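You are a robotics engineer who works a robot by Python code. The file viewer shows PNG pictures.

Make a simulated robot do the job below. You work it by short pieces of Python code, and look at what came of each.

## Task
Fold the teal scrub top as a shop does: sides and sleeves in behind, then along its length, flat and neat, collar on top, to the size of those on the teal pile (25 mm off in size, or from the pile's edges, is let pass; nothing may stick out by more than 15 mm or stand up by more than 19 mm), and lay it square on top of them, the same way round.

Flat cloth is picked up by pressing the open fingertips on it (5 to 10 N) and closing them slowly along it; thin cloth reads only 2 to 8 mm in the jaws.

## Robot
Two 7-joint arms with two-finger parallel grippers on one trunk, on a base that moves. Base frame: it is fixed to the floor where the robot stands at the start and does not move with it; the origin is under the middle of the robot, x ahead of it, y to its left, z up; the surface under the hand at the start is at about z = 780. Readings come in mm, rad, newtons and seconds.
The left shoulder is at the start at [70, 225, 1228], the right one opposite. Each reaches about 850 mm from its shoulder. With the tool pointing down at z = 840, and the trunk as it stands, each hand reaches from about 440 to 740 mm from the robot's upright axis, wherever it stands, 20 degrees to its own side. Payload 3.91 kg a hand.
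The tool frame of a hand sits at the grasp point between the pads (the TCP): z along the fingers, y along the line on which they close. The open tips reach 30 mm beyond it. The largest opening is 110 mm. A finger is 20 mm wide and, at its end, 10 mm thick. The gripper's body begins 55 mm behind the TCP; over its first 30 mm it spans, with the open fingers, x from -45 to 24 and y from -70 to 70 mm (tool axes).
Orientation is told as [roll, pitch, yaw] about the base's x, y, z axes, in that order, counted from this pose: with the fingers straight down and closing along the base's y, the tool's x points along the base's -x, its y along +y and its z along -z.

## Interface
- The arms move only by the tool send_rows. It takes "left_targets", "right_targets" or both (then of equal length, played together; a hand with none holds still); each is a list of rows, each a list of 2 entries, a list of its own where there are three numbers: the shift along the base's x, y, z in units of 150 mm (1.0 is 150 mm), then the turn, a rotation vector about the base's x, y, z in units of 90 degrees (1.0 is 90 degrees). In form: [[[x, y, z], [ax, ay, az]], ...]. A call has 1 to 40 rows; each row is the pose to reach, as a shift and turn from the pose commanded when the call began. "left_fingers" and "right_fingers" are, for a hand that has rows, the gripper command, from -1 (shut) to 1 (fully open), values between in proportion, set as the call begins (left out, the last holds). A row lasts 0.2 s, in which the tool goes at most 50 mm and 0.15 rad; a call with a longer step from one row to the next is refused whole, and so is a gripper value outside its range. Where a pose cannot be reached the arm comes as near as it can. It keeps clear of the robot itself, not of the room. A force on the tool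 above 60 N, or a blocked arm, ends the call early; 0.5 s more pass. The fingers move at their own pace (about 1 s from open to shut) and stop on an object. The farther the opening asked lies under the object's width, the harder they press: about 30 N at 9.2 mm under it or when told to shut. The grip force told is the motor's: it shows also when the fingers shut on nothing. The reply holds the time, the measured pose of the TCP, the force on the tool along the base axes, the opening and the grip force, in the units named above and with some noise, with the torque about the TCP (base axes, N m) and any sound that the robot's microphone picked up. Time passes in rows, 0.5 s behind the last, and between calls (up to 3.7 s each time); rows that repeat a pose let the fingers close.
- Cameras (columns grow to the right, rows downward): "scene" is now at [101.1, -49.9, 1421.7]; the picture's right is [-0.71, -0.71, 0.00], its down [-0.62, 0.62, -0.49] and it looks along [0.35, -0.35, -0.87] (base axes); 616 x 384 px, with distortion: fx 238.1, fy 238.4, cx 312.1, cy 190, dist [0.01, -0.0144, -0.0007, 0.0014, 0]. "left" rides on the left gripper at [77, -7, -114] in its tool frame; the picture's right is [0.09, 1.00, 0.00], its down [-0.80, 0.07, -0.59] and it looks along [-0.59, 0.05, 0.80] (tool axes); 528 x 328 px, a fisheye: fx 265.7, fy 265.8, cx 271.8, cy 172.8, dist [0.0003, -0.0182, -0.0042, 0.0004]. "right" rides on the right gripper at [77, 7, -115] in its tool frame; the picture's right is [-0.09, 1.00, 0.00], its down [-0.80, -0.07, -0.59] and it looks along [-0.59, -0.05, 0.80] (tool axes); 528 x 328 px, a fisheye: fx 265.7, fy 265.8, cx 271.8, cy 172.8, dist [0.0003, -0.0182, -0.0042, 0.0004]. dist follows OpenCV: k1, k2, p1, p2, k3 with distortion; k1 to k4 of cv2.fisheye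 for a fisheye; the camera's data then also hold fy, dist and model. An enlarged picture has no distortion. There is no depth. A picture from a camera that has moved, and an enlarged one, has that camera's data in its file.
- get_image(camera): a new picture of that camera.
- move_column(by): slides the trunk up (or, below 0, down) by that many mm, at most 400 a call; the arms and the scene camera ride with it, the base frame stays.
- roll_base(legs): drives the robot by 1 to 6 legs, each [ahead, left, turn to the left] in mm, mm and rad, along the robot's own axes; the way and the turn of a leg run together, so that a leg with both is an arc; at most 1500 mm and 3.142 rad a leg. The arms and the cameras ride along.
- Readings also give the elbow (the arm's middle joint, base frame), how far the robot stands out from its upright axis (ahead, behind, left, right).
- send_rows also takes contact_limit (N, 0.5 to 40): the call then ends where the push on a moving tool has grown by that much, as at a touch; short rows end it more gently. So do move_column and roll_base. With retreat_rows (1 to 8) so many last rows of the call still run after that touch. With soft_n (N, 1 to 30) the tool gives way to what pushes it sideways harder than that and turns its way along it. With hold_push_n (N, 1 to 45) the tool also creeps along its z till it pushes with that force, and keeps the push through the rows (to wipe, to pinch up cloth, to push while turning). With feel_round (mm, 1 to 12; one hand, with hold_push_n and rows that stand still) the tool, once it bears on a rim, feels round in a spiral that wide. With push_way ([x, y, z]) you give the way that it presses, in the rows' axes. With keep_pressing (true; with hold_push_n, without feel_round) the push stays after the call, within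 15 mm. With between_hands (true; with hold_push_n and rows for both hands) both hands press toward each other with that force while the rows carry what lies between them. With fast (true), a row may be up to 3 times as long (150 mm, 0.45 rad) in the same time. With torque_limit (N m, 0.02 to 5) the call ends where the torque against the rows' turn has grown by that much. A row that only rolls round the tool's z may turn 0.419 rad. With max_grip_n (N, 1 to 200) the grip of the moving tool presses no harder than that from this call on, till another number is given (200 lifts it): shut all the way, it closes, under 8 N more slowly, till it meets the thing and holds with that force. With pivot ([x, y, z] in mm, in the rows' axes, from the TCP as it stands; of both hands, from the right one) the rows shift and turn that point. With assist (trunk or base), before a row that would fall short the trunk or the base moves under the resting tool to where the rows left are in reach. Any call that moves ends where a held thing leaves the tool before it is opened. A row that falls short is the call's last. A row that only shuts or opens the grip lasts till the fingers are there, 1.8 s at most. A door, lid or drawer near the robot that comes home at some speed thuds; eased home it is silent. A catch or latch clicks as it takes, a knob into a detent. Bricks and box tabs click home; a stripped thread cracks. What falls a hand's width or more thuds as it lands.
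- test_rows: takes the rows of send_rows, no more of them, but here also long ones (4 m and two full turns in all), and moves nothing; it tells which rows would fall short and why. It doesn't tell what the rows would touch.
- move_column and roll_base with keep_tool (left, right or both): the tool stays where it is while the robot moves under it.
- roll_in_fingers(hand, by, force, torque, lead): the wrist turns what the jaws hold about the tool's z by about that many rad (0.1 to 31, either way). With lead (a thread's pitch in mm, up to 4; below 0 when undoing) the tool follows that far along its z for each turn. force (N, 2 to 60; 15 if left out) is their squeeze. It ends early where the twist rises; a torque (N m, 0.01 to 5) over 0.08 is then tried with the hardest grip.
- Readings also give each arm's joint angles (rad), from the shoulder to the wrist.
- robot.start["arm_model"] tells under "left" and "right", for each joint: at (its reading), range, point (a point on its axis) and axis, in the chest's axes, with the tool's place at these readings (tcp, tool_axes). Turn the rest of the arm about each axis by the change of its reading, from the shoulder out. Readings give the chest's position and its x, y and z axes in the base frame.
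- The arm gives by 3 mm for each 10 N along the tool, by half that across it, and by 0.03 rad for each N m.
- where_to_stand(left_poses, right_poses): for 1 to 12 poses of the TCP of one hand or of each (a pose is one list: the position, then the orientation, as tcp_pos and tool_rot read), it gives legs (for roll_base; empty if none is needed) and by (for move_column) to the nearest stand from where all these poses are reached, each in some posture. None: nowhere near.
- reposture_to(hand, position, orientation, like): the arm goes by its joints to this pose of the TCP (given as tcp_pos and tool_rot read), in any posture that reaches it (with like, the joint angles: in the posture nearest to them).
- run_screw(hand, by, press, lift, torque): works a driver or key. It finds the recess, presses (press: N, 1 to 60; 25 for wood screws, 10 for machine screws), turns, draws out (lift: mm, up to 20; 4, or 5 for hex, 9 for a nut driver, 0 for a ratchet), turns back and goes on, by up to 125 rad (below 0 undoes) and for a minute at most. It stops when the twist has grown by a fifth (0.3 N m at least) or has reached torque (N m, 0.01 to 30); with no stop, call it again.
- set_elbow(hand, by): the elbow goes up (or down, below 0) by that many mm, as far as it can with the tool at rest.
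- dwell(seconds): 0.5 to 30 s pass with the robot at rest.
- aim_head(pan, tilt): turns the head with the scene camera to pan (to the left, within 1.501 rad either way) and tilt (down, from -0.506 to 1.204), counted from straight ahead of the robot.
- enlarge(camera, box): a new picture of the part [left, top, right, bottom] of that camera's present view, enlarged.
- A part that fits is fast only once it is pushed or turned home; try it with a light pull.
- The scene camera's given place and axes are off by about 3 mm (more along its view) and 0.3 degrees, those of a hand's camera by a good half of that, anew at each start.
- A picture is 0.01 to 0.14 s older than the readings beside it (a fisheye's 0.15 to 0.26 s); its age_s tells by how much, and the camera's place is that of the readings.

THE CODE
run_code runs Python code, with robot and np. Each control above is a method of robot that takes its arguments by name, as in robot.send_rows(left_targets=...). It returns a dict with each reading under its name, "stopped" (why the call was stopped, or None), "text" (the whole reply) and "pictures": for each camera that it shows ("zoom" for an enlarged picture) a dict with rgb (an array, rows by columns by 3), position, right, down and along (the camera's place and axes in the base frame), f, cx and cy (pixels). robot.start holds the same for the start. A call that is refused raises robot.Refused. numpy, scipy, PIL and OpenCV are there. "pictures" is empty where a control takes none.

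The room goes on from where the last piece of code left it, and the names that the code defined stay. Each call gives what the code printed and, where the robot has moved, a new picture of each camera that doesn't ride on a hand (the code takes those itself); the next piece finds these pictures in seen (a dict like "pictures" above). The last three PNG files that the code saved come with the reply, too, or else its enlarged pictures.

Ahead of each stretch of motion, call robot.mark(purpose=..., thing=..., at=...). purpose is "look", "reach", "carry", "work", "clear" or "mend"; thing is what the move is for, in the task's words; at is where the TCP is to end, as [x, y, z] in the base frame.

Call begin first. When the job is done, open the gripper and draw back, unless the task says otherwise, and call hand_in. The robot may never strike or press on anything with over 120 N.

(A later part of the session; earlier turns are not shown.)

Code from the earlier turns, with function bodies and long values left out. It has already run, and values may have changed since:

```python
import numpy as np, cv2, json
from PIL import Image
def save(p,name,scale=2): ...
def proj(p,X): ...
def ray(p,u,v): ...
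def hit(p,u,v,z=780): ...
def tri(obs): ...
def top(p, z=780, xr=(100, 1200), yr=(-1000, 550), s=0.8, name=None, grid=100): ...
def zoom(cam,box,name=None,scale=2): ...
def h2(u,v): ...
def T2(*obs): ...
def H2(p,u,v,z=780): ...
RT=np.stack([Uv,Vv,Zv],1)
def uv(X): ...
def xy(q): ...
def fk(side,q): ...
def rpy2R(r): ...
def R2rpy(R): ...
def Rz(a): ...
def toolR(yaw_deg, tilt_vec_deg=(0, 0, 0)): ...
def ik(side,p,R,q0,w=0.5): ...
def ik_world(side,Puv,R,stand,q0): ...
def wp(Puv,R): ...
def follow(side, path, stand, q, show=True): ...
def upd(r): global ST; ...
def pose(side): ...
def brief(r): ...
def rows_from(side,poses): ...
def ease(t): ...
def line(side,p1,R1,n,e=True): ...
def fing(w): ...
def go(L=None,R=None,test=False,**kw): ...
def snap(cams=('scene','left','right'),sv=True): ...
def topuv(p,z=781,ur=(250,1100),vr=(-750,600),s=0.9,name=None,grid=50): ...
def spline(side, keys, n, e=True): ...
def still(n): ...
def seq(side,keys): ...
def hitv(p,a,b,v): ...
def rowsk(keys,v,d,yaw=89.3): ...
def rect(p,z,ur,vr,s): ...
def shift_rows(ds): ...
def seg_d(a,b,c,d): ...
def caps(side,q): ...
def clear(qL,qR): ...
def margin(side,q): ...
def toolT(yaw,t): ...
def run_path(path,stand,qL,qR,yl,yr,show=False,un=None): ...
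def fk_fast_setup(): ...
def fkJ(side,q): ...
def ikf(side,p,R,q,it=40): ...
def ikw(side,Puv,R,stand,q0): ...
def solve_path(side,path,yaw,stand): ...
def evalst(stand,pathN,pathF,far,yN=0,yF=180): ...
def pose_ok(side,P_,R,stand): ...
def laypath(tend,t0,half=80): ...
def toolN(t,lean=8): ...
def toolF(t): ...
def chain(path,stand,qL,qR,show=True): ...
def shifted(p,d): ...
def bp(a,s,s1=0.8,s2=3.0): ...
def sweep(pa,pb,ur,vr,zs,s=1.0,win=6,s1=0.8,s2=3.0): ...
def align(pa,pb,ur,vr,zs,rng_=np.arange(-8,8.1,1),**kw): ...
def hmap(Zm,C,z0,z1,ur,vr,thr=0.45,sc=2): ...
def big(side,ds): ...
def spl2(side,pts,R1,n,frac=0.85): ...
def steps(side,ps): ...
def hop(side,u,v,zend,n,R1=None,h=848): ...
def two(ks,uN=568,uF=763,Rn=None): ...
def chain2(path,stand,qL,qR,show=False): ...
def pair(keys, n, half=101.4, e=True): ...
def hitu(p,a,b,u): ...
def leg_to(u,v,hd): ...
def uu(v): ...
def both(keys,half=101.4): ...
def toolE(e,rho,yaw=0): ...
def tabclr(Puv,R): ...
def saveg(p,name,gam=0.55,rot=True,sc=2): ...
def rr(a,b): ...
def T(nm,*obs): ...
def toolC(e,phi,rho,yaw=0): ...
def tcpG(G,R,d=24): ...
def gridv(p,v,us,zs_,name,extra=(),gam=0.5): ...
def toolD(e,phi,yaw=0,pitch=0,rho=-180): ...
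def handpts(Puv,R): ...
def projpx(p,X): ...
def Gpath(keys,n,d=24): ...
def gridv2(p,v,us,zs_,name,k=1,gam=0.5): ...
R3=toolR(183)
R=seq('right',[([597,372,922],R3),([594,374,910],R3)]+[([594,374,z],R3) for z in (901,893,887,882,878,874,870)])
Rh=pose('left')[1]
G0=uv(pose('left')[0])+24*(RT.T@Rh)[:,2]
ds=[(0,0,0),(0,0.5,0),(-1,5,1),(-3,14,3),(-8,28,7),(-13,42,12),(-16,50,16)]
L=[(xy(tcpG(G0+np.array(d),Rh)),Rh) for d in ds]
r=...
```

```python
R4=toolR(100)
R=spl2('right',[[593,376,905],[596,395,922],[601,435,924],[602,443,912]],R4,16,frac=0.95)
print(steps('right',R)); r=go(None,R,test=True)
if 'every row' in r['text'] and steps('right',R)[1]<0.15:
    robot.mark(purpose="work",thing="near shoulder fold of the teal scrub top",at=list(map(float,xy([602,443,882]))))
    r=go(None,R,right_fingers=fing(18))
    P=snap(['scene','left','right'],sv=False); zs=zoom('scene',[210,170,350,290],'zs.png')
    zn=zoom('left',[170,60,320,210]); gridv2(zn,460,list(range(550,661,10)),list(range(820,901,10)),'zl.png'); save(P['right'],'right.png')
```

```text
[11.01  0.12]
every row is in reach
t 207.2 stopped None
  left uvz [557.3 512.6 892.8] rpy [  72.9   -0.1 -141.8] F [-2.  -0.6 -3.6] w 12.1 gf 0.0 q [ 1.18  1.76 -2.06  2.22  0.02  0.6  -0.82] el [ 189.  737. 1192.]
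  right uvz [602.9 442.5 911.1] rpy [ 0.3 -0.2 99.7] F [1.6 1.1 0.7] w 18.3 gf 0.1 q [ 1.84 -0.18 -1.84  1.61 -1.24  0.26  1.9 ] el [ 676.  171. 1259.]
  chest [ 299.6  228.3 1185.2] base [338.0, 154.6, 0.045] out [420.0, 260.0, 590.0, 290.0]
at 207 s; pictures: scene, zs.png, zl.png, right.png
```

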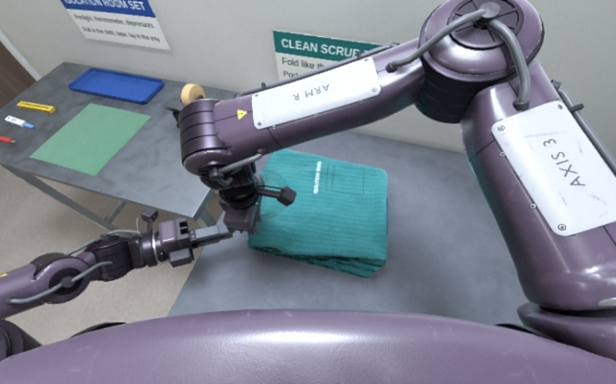

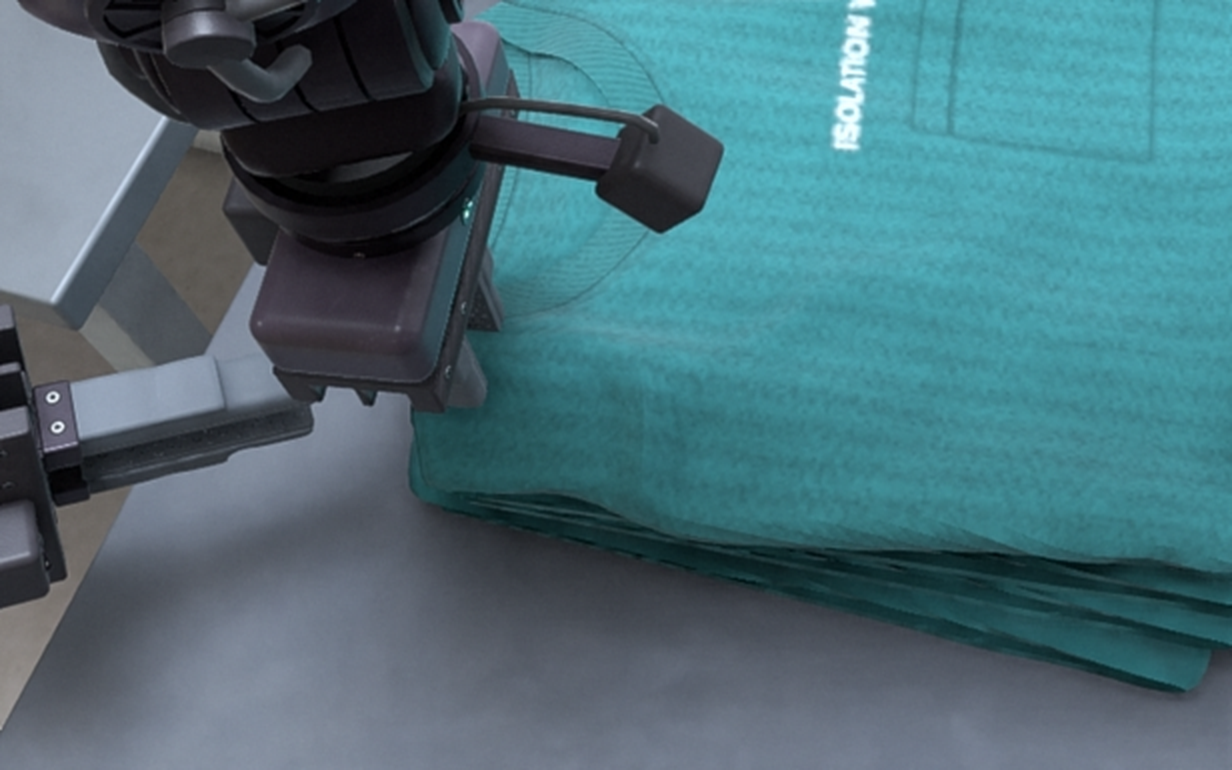

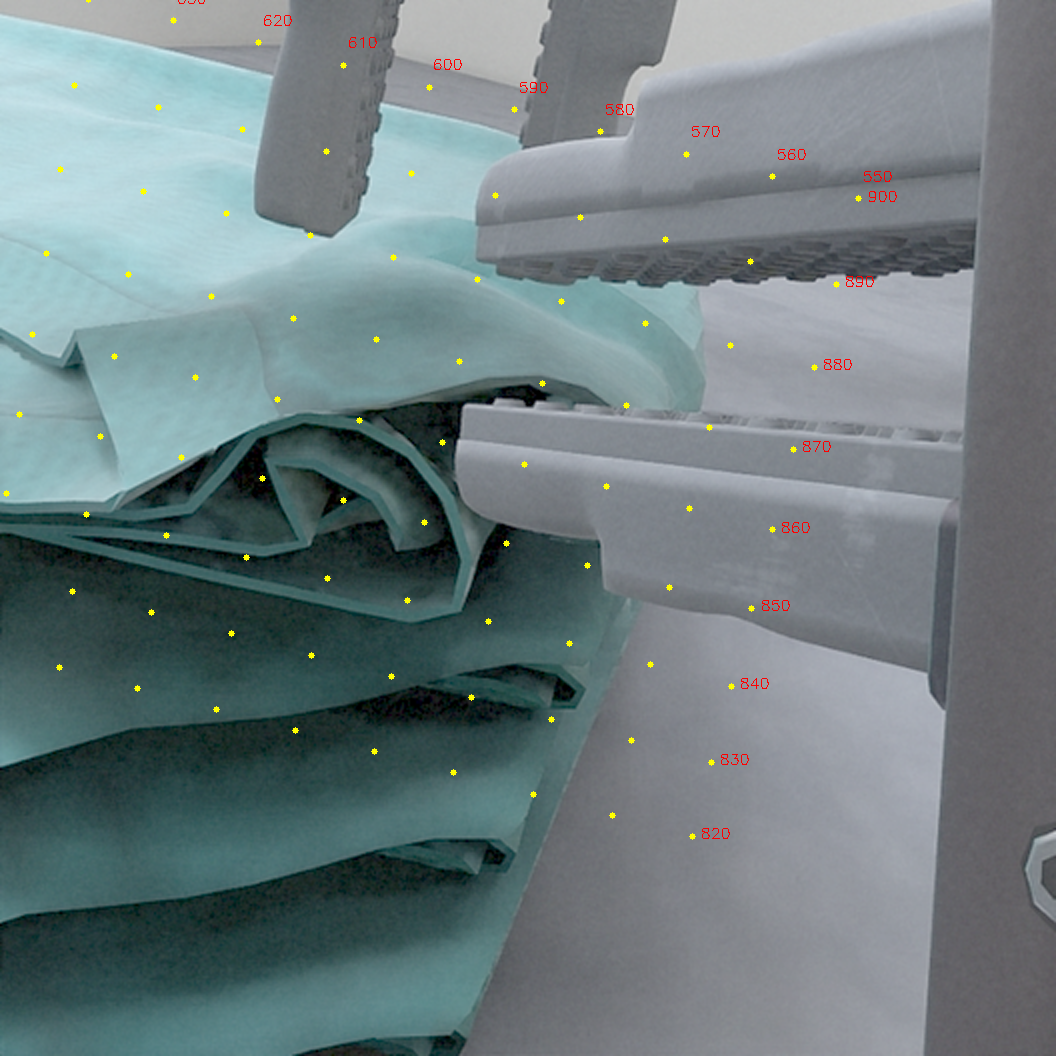

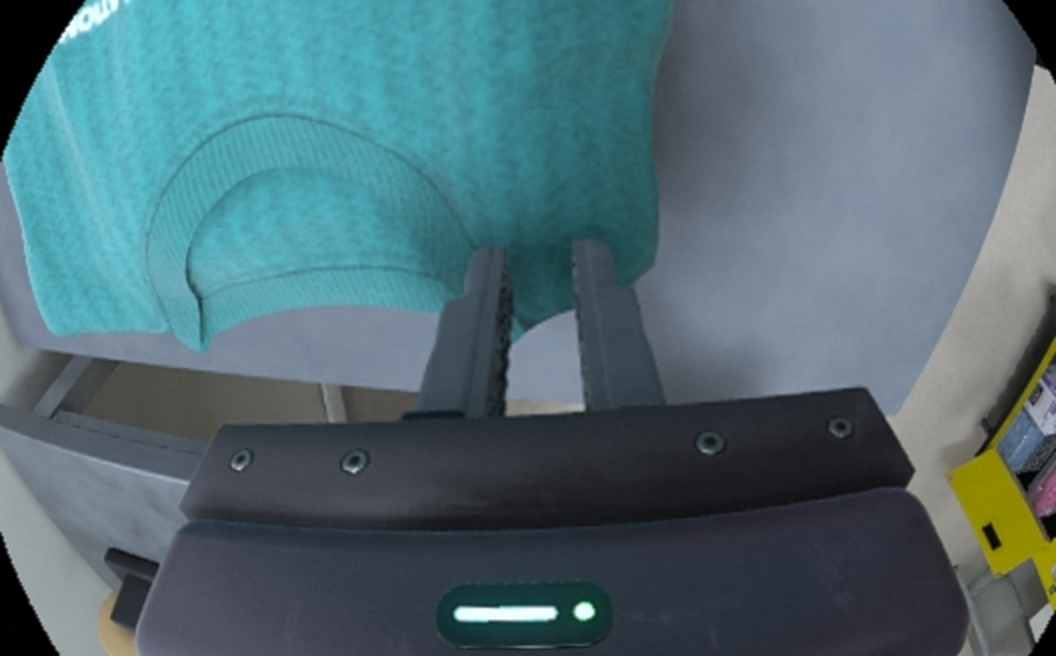

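```python
R=seq('right',[([600,444,z],R4) for z in (902,894,888,883,879,875,871,867)])
r=go(None,R,contact_limit=13)
P=snap(['scene','left','right'],sv=False); zs=zoom('scene',[210,170,350,290],'zs.png')
zn=zoom('left',[170,60,320,210]); gridv2(zn,460,list(range(550,661,10)),list(range(820,901,10)),'zl.png'); save(P['right'],'right.png')
```

```text
t 209.7 stopped stopped in row 8 (right hand): the force on the tool changed by as much as was asked; the commanded pose now lies on the row's line, as far along as the tool got
  left uvz [557.3 512.6 892.9] rpy [  72.9   -0.1 -141.8] F [-1.  -1.2 -2.6] w 12.1 gf 0.1 q [ 1.19  1.76 -2.06  2.22  0.02  0.6  -0.82] el [ 188.  737. 1191.]
  right uvz [600.6 444.5 878.4] rpy [ -0.5   0.1 100.1] F [1.7 0.8 5.1] w 18.5 gf 0.0 q [ 1.8  -0.22 -1.9   1.58 -1.18  0.21  1.9 ] el [ 674.  182. 1244.]
  chest [ 299.2  228.1 1184.6] base [338.0, 154.6, 0.045] out [420.0, 260.0, 590.0, 290.0]
at 210 s; pictures: scene, zs.png, zl.png, right.png
```

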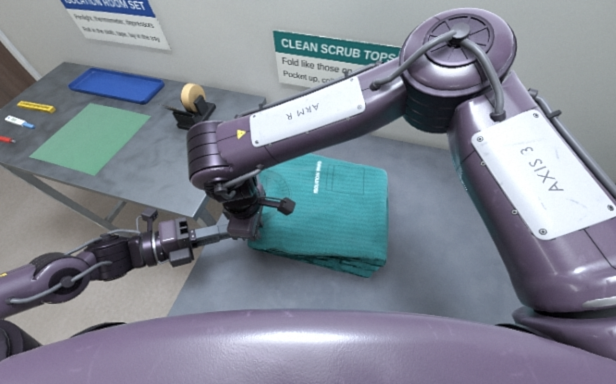

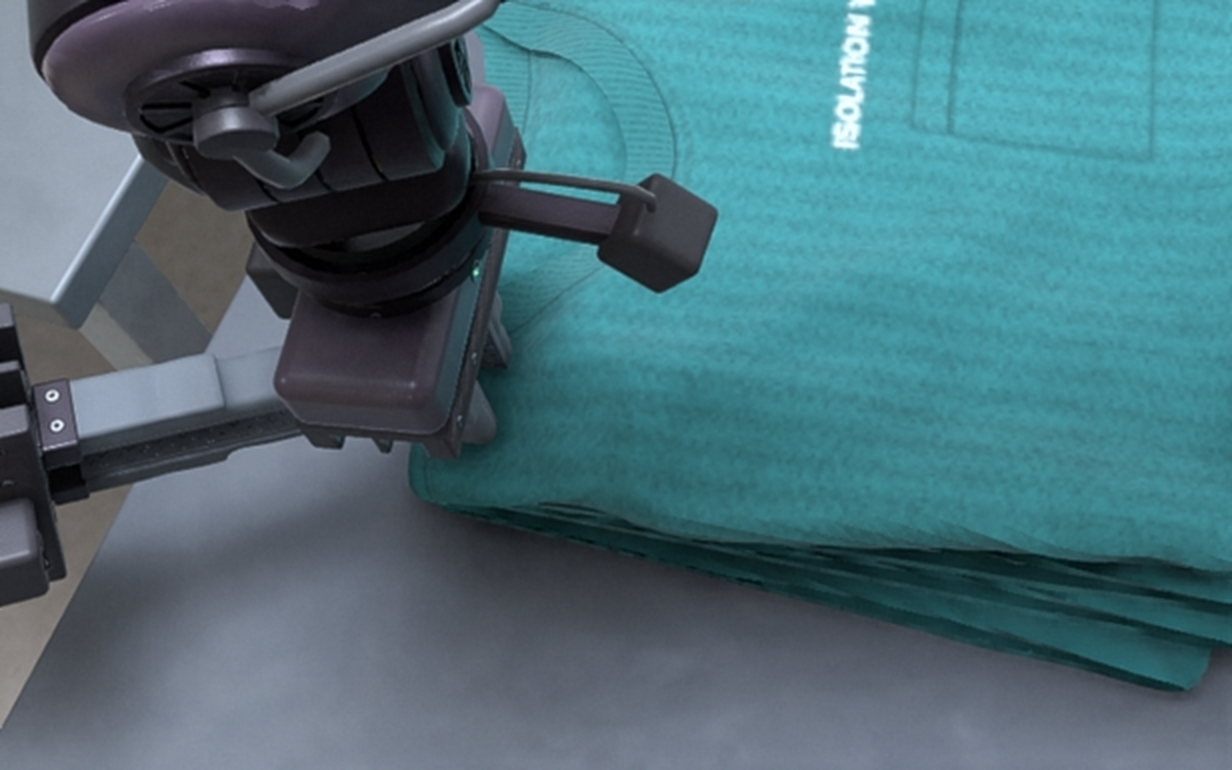

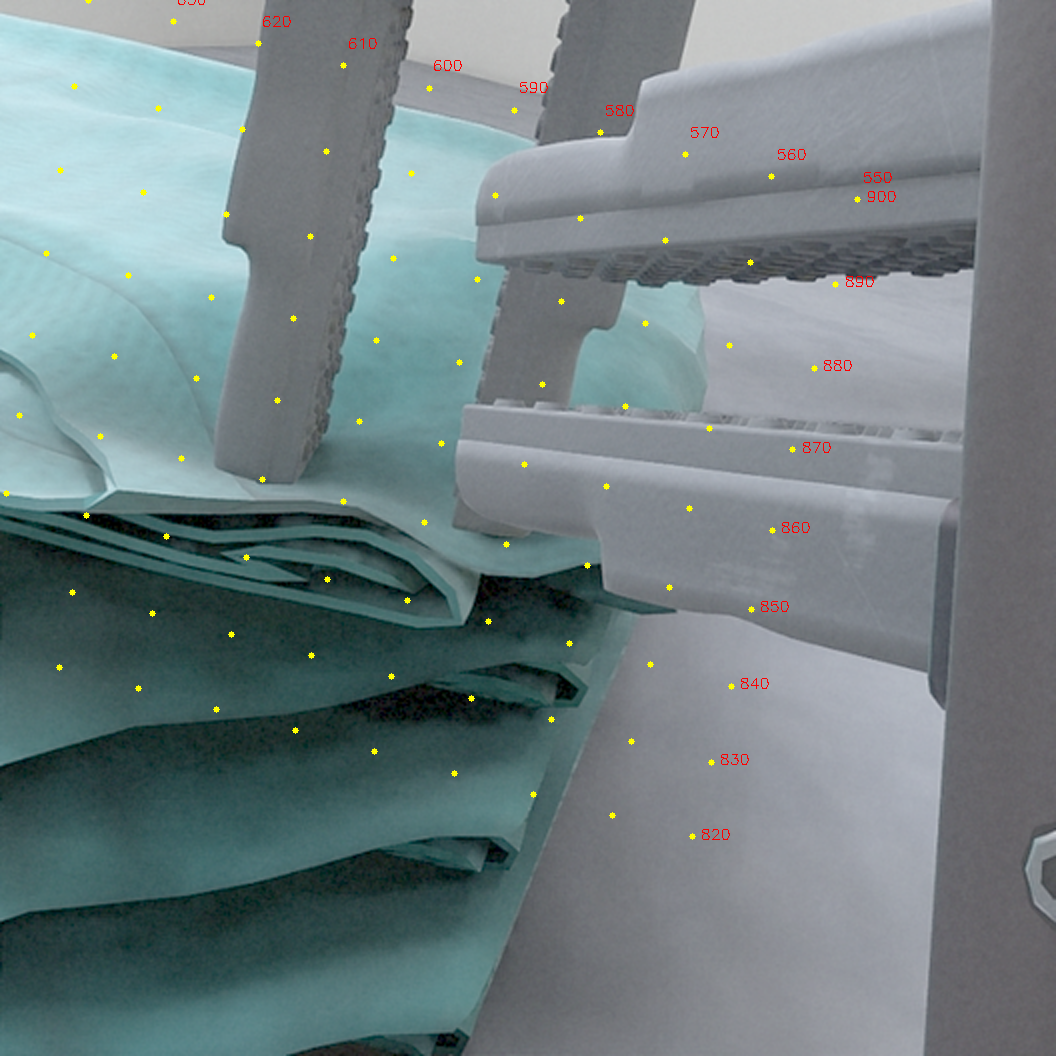

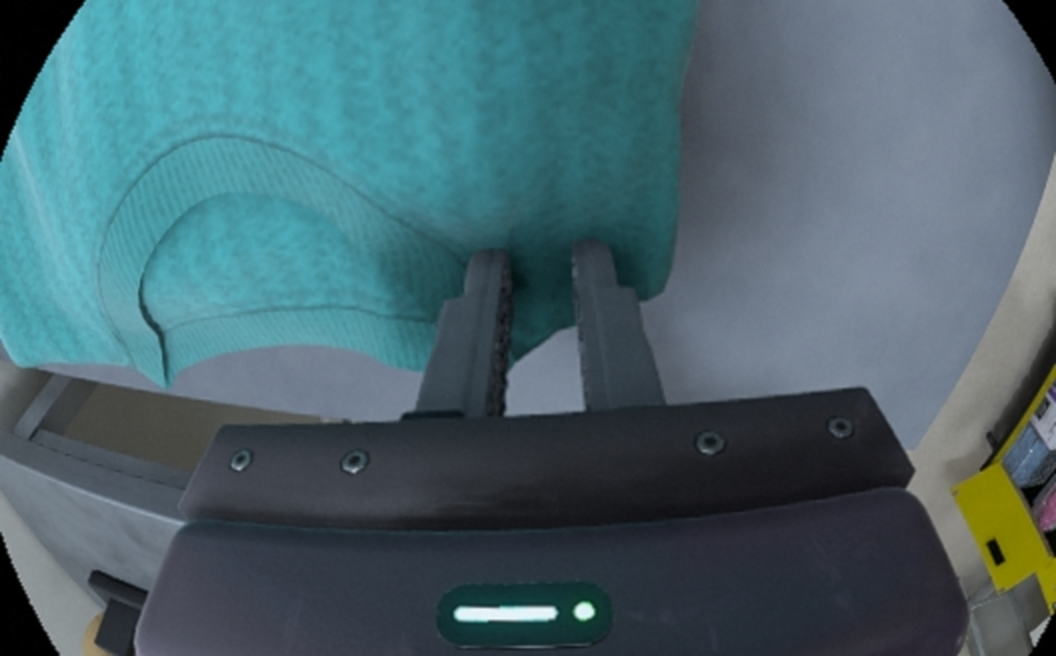

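```python
R5=toolR(125)
R=spl2('right',[[601,444,905],[640,442,935],[780,445,945],[838,452,935]],R5,13)
print(steps('right',R)); r=go(None,R,test=True)
if 'every row' in r['text'] and steps('right',R)[1]<0.15:
    robot.mark(purpose="reach",thing="far shoulder of the teal scrub top",at=list(map(float,R[-1][0])))
    r=go(None,R)
    P=snap(['scene','left','right'],sv=False); zsG=zoom('scene',[225,135,400,290])
    topuv(zsG,852,(520,900),(110,560),2.4,'top.png')
    zn=zoom('left',[170,60,320,210]); gridv2(zn,460,list(range(550,661,10)),list(range(820,901,10)),'zl.png'); save(P['right'],'right.png')
```

```text
[32.53  0.05]
right hand would fall short: row 13 (row 13: the arm would meet the robot's body; short by 5.0 mm and 0.0 rad; no clear posture reaches the last pose from here; it does with the base 100.0 mm ahead and 0.0 to the left; it does with the tool turned by [0.105, -0.244, 0.0] rad about the base axes; with assist the robot looks for a place from which the rows are in reach)
at 210 s; pictures: scene
```

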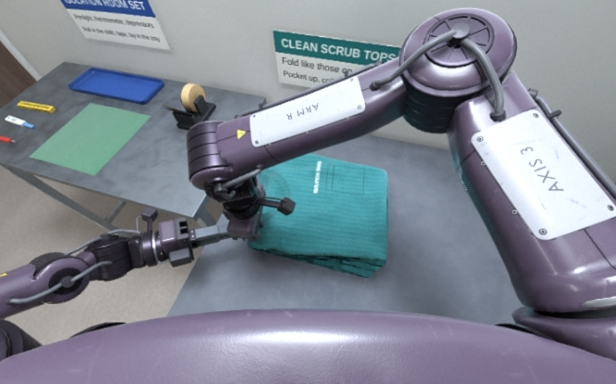

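```python
R5=toolR(182)
R=spl2('right',[[601,444,905],[640,438,935],[780,420,945],[838,412,935]],R5,17,frac=0.95)
print(steps('right',R)); r=go(None,R+[(xy([838,412,875]),R5)],test=True)
if 'every row' in r['text'] and steps('right',R)[1]<0.15:
    robot.mark(purpose="reach",thing="far shoulder of the teal scrub top",at=list(map(float,R[-1][0])))
    r=go(None,R,right_fingers=fing(90))
    P=snap(['scene','left','right'],sv=False); zsG=zoom('scene',[225,135,400,290])
    topuv(zsG,852,(520,900),(110,560),2.4,'top.png')
    zn=zoom('left',[170,60,320,210]); gridv2(zn,460,list(range(550,661,10)),list(range(820,901,10)),'zl.png'); save(P['right'],'right.png')
```

```text
[25.05  0.11]
every row is in reach
t 214.0 stopped None
  left uvz [557.3 512.8 892.7] rpy [  72.9   -0.1 -141.8] F [ 0.2 -1.1 -3. ] w 12.1 gf 0.1 q [ 1.18  1.76 -2.06  2.22  0.02  0.6  -0.82] el [ 188.  737. 1191.]
  right uvz [837.2 411.5 933.3] rpy [   0.6   -0.3 -178.3] F [0.9 0.8 1. ] w 89.6 gf 0.2 q [ 1.93 -0.19 -2.26  1.01 -1.09  0.69 -0.09] el [ 672.  169. 1275.]
  chest [ 300.4  228.4 1184.8] base [338.0, 154.7, 0.045] out [670.0, 260.0, 590.0, 290.0]
at 214 s; pictures: scene, top.png, zl.png, right.png
```

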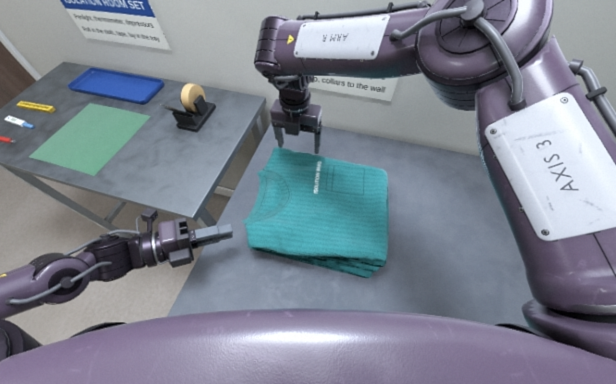

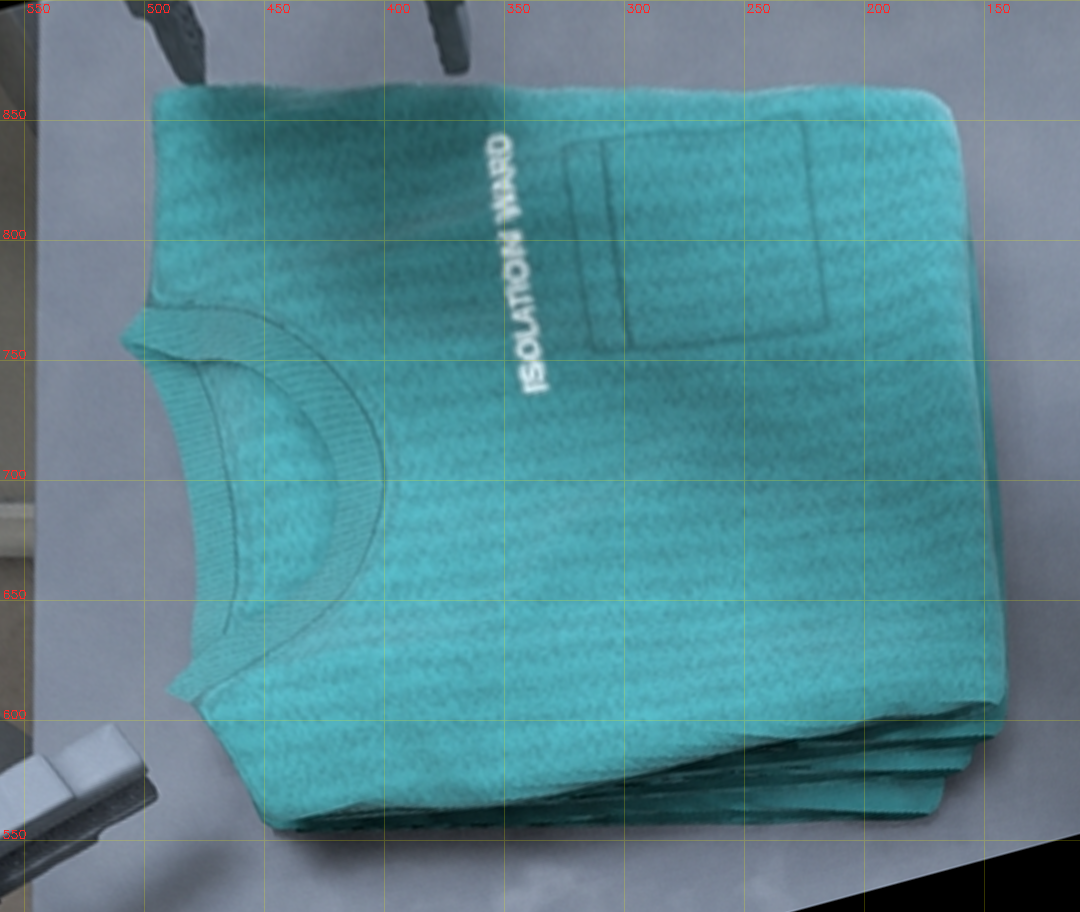

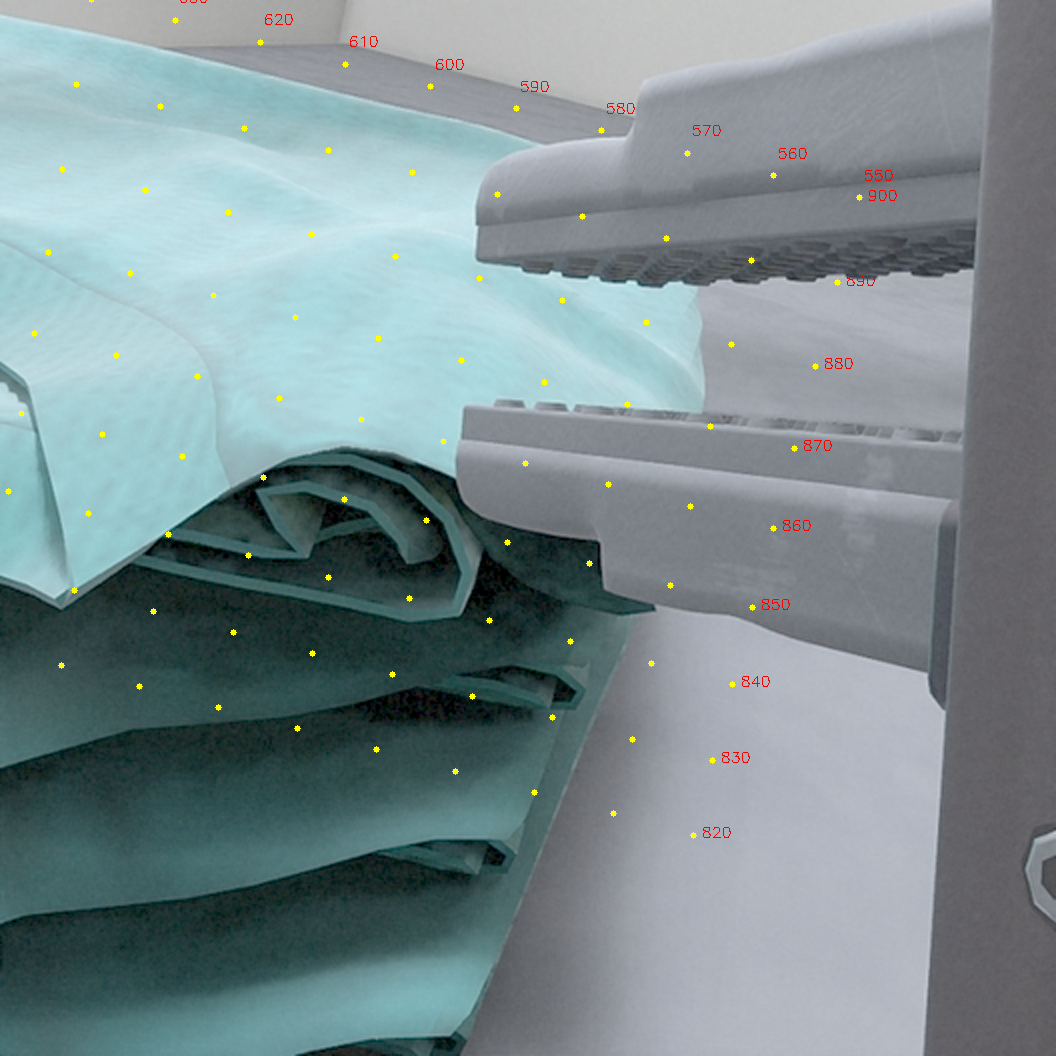

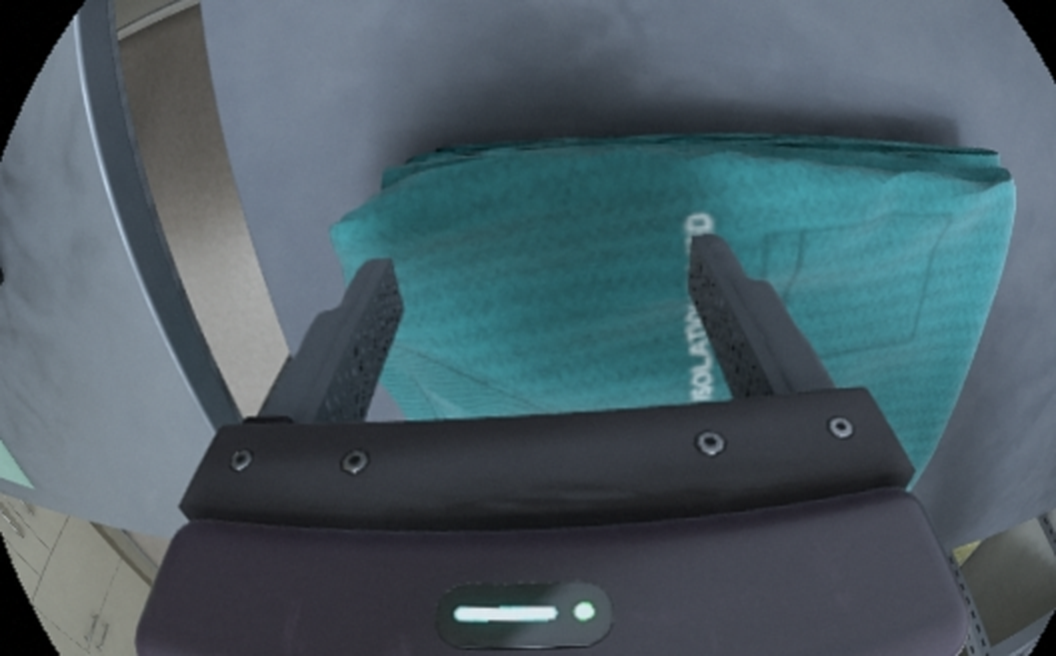

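```python
zr1=zoom('right',[150,50,350,210]); zr2=zoom('right',[330,50,520,250])
zs1=zoom('scene',[250,140,340,215]); zs2=zoom('scene',[305,150,395,225])
ZS=np.arange(830,885,1.0)
pa=align(zs1,zr1,(790,845),(380,440),ZS)
Z1,C1=sweep(pa,zr1,(720,880),(330,520),ZS)
pb=align(zs2,zr2,(780,845),(220,320),ZS)
Z2,C2=sweep(pb,zr2,(720,880),(140,330),ZS)
Zm=np.hstack([Z1,Z2]); C=np.hstack([C1,C2]); ur=(720,880); vr=(140,520)
Image.fromarray(hmap(Zm,C,840,875,ur,vr,sc=3)).save('top.png')
for u in (852,845,835,820,800,780,760):
    print(u,[ (int(Zm[ur[1]-u,vr[1]-v]) if C[ur[1]-u,vr[1]-v]>0.45 else 0) for v in (480,460,440,420,400,380,350,320,290,260,230,200,180)])
save(zr1,'zr.png'); save(zs1,'zs.png')
```

```text
perp 2.0 [0.46 0.47 0.48 0.47 0.46 0.45 0.45 0.47 0.48 0.51 0.55 0.52 0.45 0.44 0.46 0.47 0.46] parallax/mm 1.3058051524427647
perp -1.0 [0.43 0.45 0.45 0.42 0.38 0.4  0.51 0.61 0.57 0.46 0.41 0.42 0.46 0.48 0.47 0.43 0.41] parallax/mm 1.4923715972967517
852 [0, 0, 0, 0, 0, 0, 0, 0, 0, 0, 0, 861, 0]
845 [0, 872, 0, 0, 0, 0, 0, 0, 867, 862, 865, 0, 0]
835 [0, 872, 0, 0, 880, 0, 862, 865, 866, 862, 0, 0, 858]
820 [0, 0, 860, 0, 0, 858, 0, 866, 0, 860, 857, 856, 858]
800 [0, 849, 857, 857, 874, 0, 0, 0, 0, 856, 855, 856, 858]
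780 [0, 0, 861, 861, 860, 850, 863, 0, 854, 854, 854, 855, 859]
760 [0, 0, 862, 862, 861, 859, 858, 0, 0, 854, 854, 855, 0]
at 214 s; pictures: top.png, zr.png, zs.png
```

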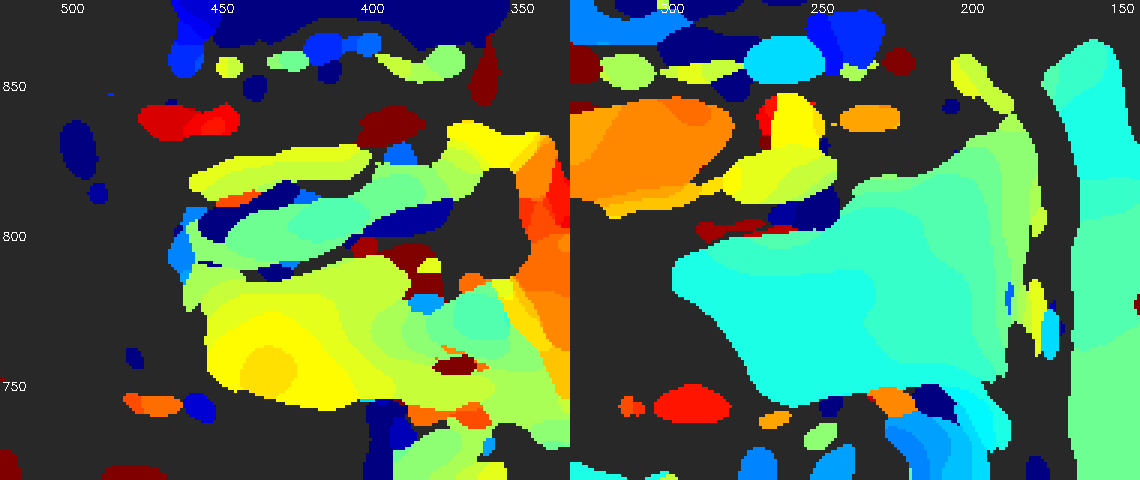

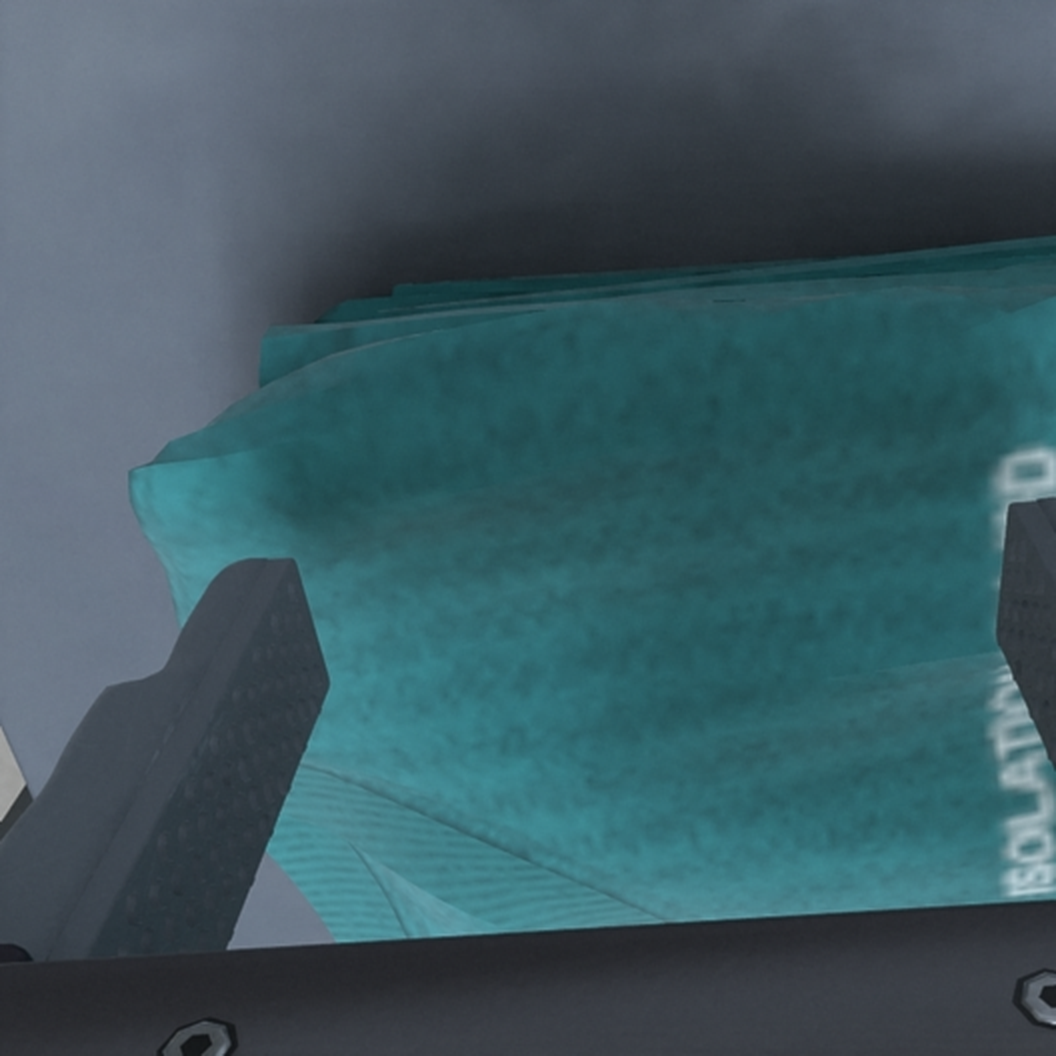

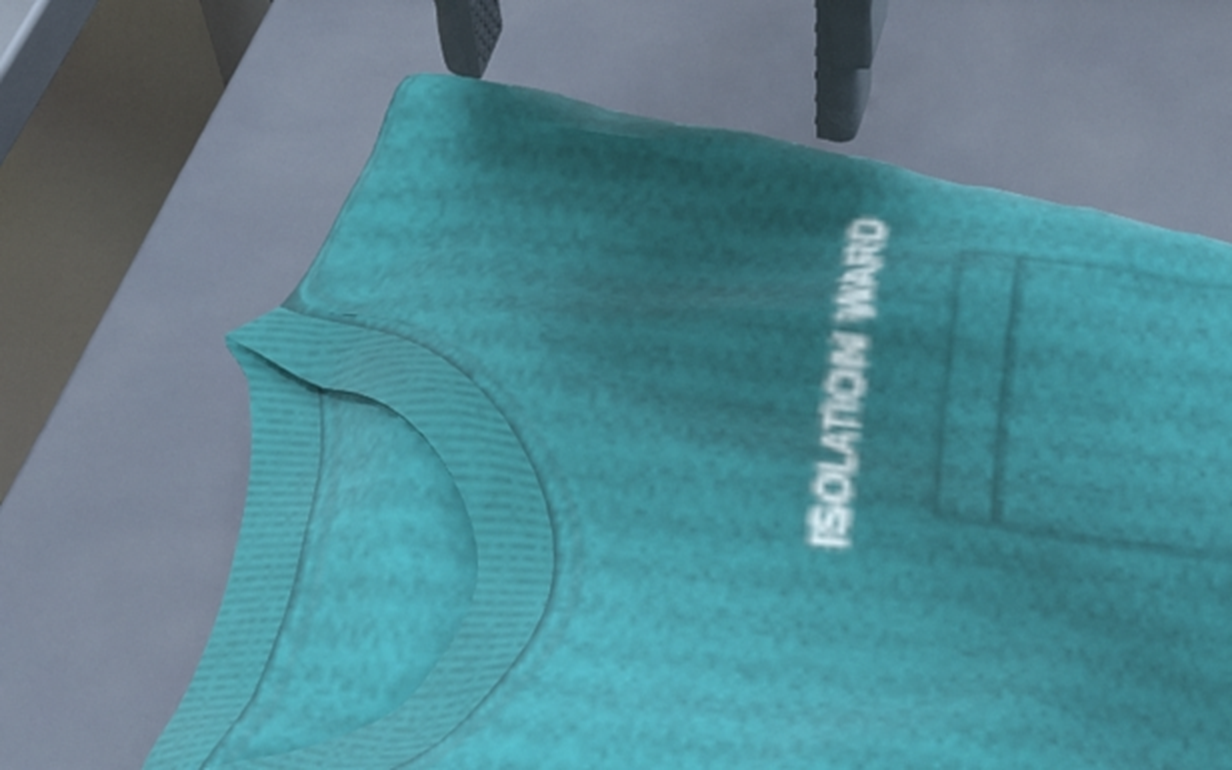

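```python
robot.mark(purpose="work",thing="far shoulder of the teal scrub top",at=list(map(float,xy([835,412,878]))))
R=seq('right',[([835.5,412,z],R5) for z in (922,910,900,892,886,881,877,873,869,865)])
r=go(None,R,test=True)
if 'every row' in r['text']:
    r=go(None,R,contact_limit=12)
    P=snap(['scene','left','right'],sv=False); zs=zoom('scene',[225,135,400,290])
    topuv(zs,852,(520,900),(110,560),2.4,'top.png'); save(P['right'],'right.png')
```

```text
every row is in reach
t 217.4 stopped stopped in row 10 (right hand): the force on the tool changed by as much as was asked; the commanded pose now lies on the row's line, as far along as the tool got
  left uvz [557.2 512.5 892.9] rpy [  72.9   -0.1 -141.8] F [-1.5 -0.3 -4.1] w 12.1 gf 0.0 q [ 1.18  1.76 -2.06  2.22  0.02  0.6  -0.82] el [ 188.  737. 1191.]
  right uvz [835.7 412.  879.2] rpy [   0.1    0.  -177.8] F [0.5 2.  5.5] w 89.6 gf 0.1 q [ 1.77 -0.18 -2.19  0.94 -1.13  0.53 -0.17] el [ 685.  169. 1231.]
  chest [ 299.6  227.9 1184.6] base [338.0, 154.6, 0.045] out [670.0, 260.0, 590.0, 290.0]
at 217 s; pictures: scene, top.png, right.png
```

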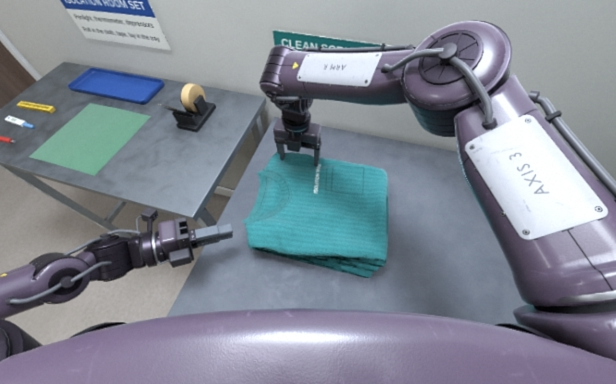

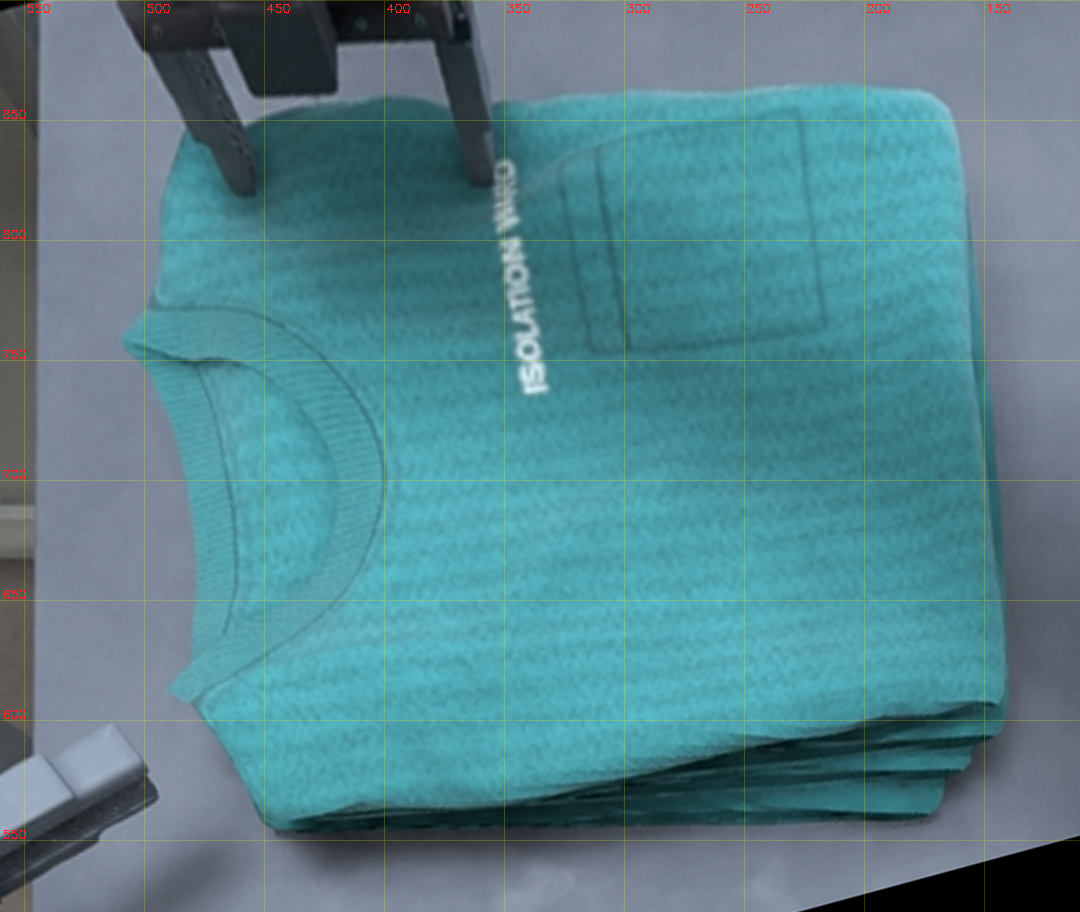

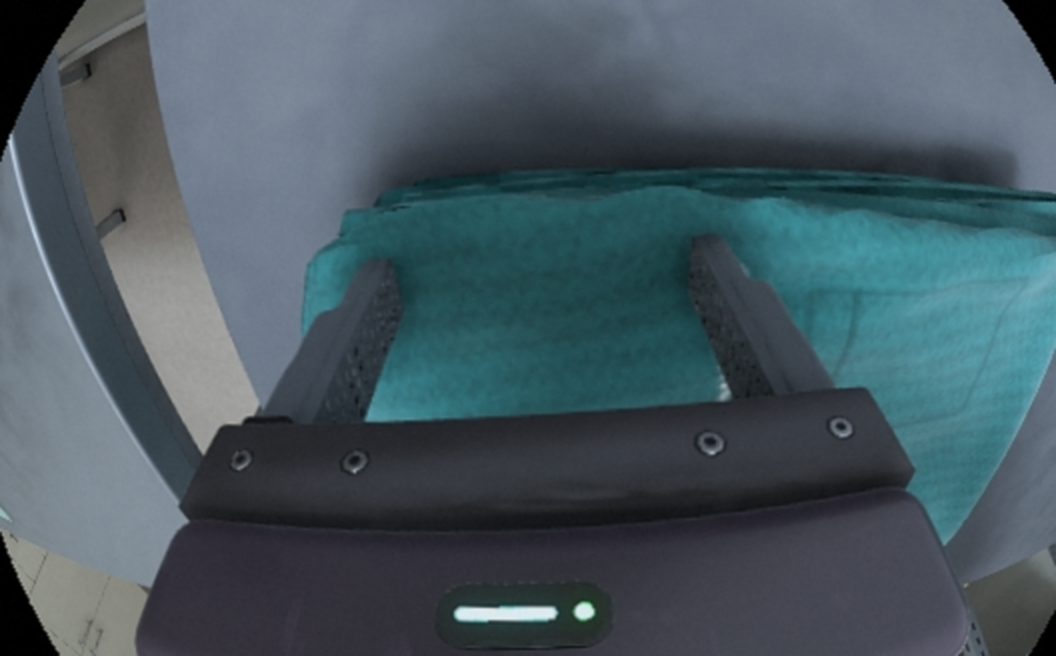

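```python
R6=toolR(181); RL=toolR(182)
R=spl2('right',[[836,411,905],[848,380,928],[880,270,925],[888,238,900],[888,236,885]],R6,16); R.append(R[-1])
L=spl2('left',[[560,500,925],[580,420,950],[600,310,945]],RL,16,frac=1.0); L.append(L[-1])
print(steps('left',L),steps('right',R),min(tabclr(uv(p_),R_) for p_,R_ in L))
r=go(L,R,test=True)
if 'every row' in r['text'] and steps('left',L)[1]<0.15:
    robot.mark(purpose="mend",thing="top garment of the teal pile",at=list(map(float,xy([863,236,851]))))
    r=go(L,R,left_fingers=fing(90))
    P=snap(['scene','left','right'],sv=False)
    zr1=zoom('right',[130,60,420,210]); save(P['right'],'right.png'); save(P['left'],'left.png')
    Image.fromarray(np.vstack([(255*(topuv(zr1,z,(810,910),(120,420),3.5,grid=10)/255.)**0.7).astype(np.uint8) for z in (828,811)])).save('top.png')
```

```text
[23.58  0.11] [23.37  0.  ] (40, 850)
every row is in reach
t 221.8 stopped None
  left uvz [600.4 310.6 944.9] rpy [   0.2    0.  -178.1] F [-1.5  0.1 -1.6] w 90.2 gf 0.1 q [ 1.9   0.25 -1.76  2.15 -1.31  0.21  0.09] el [ 561.  588. 1278.]
  right uvz [888.1 235.7 882.7] rpy [  -0.4   -0.1 -178.8] F [1.7 1.9 1.3] w 89.6 gf 0.0 q [ 1.87  0.33 -2.23  1.34 -1.08  0.4  -0.31] el [ 716.   20. 1259.]
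  chest [ 302.4  225.9 1185. ] base [338.0, 154.6, 0.045] out [670.0, 260.0, 350.0, 390.0]
at 222 s; pictures: scene, right.png, left.png, top.png
```

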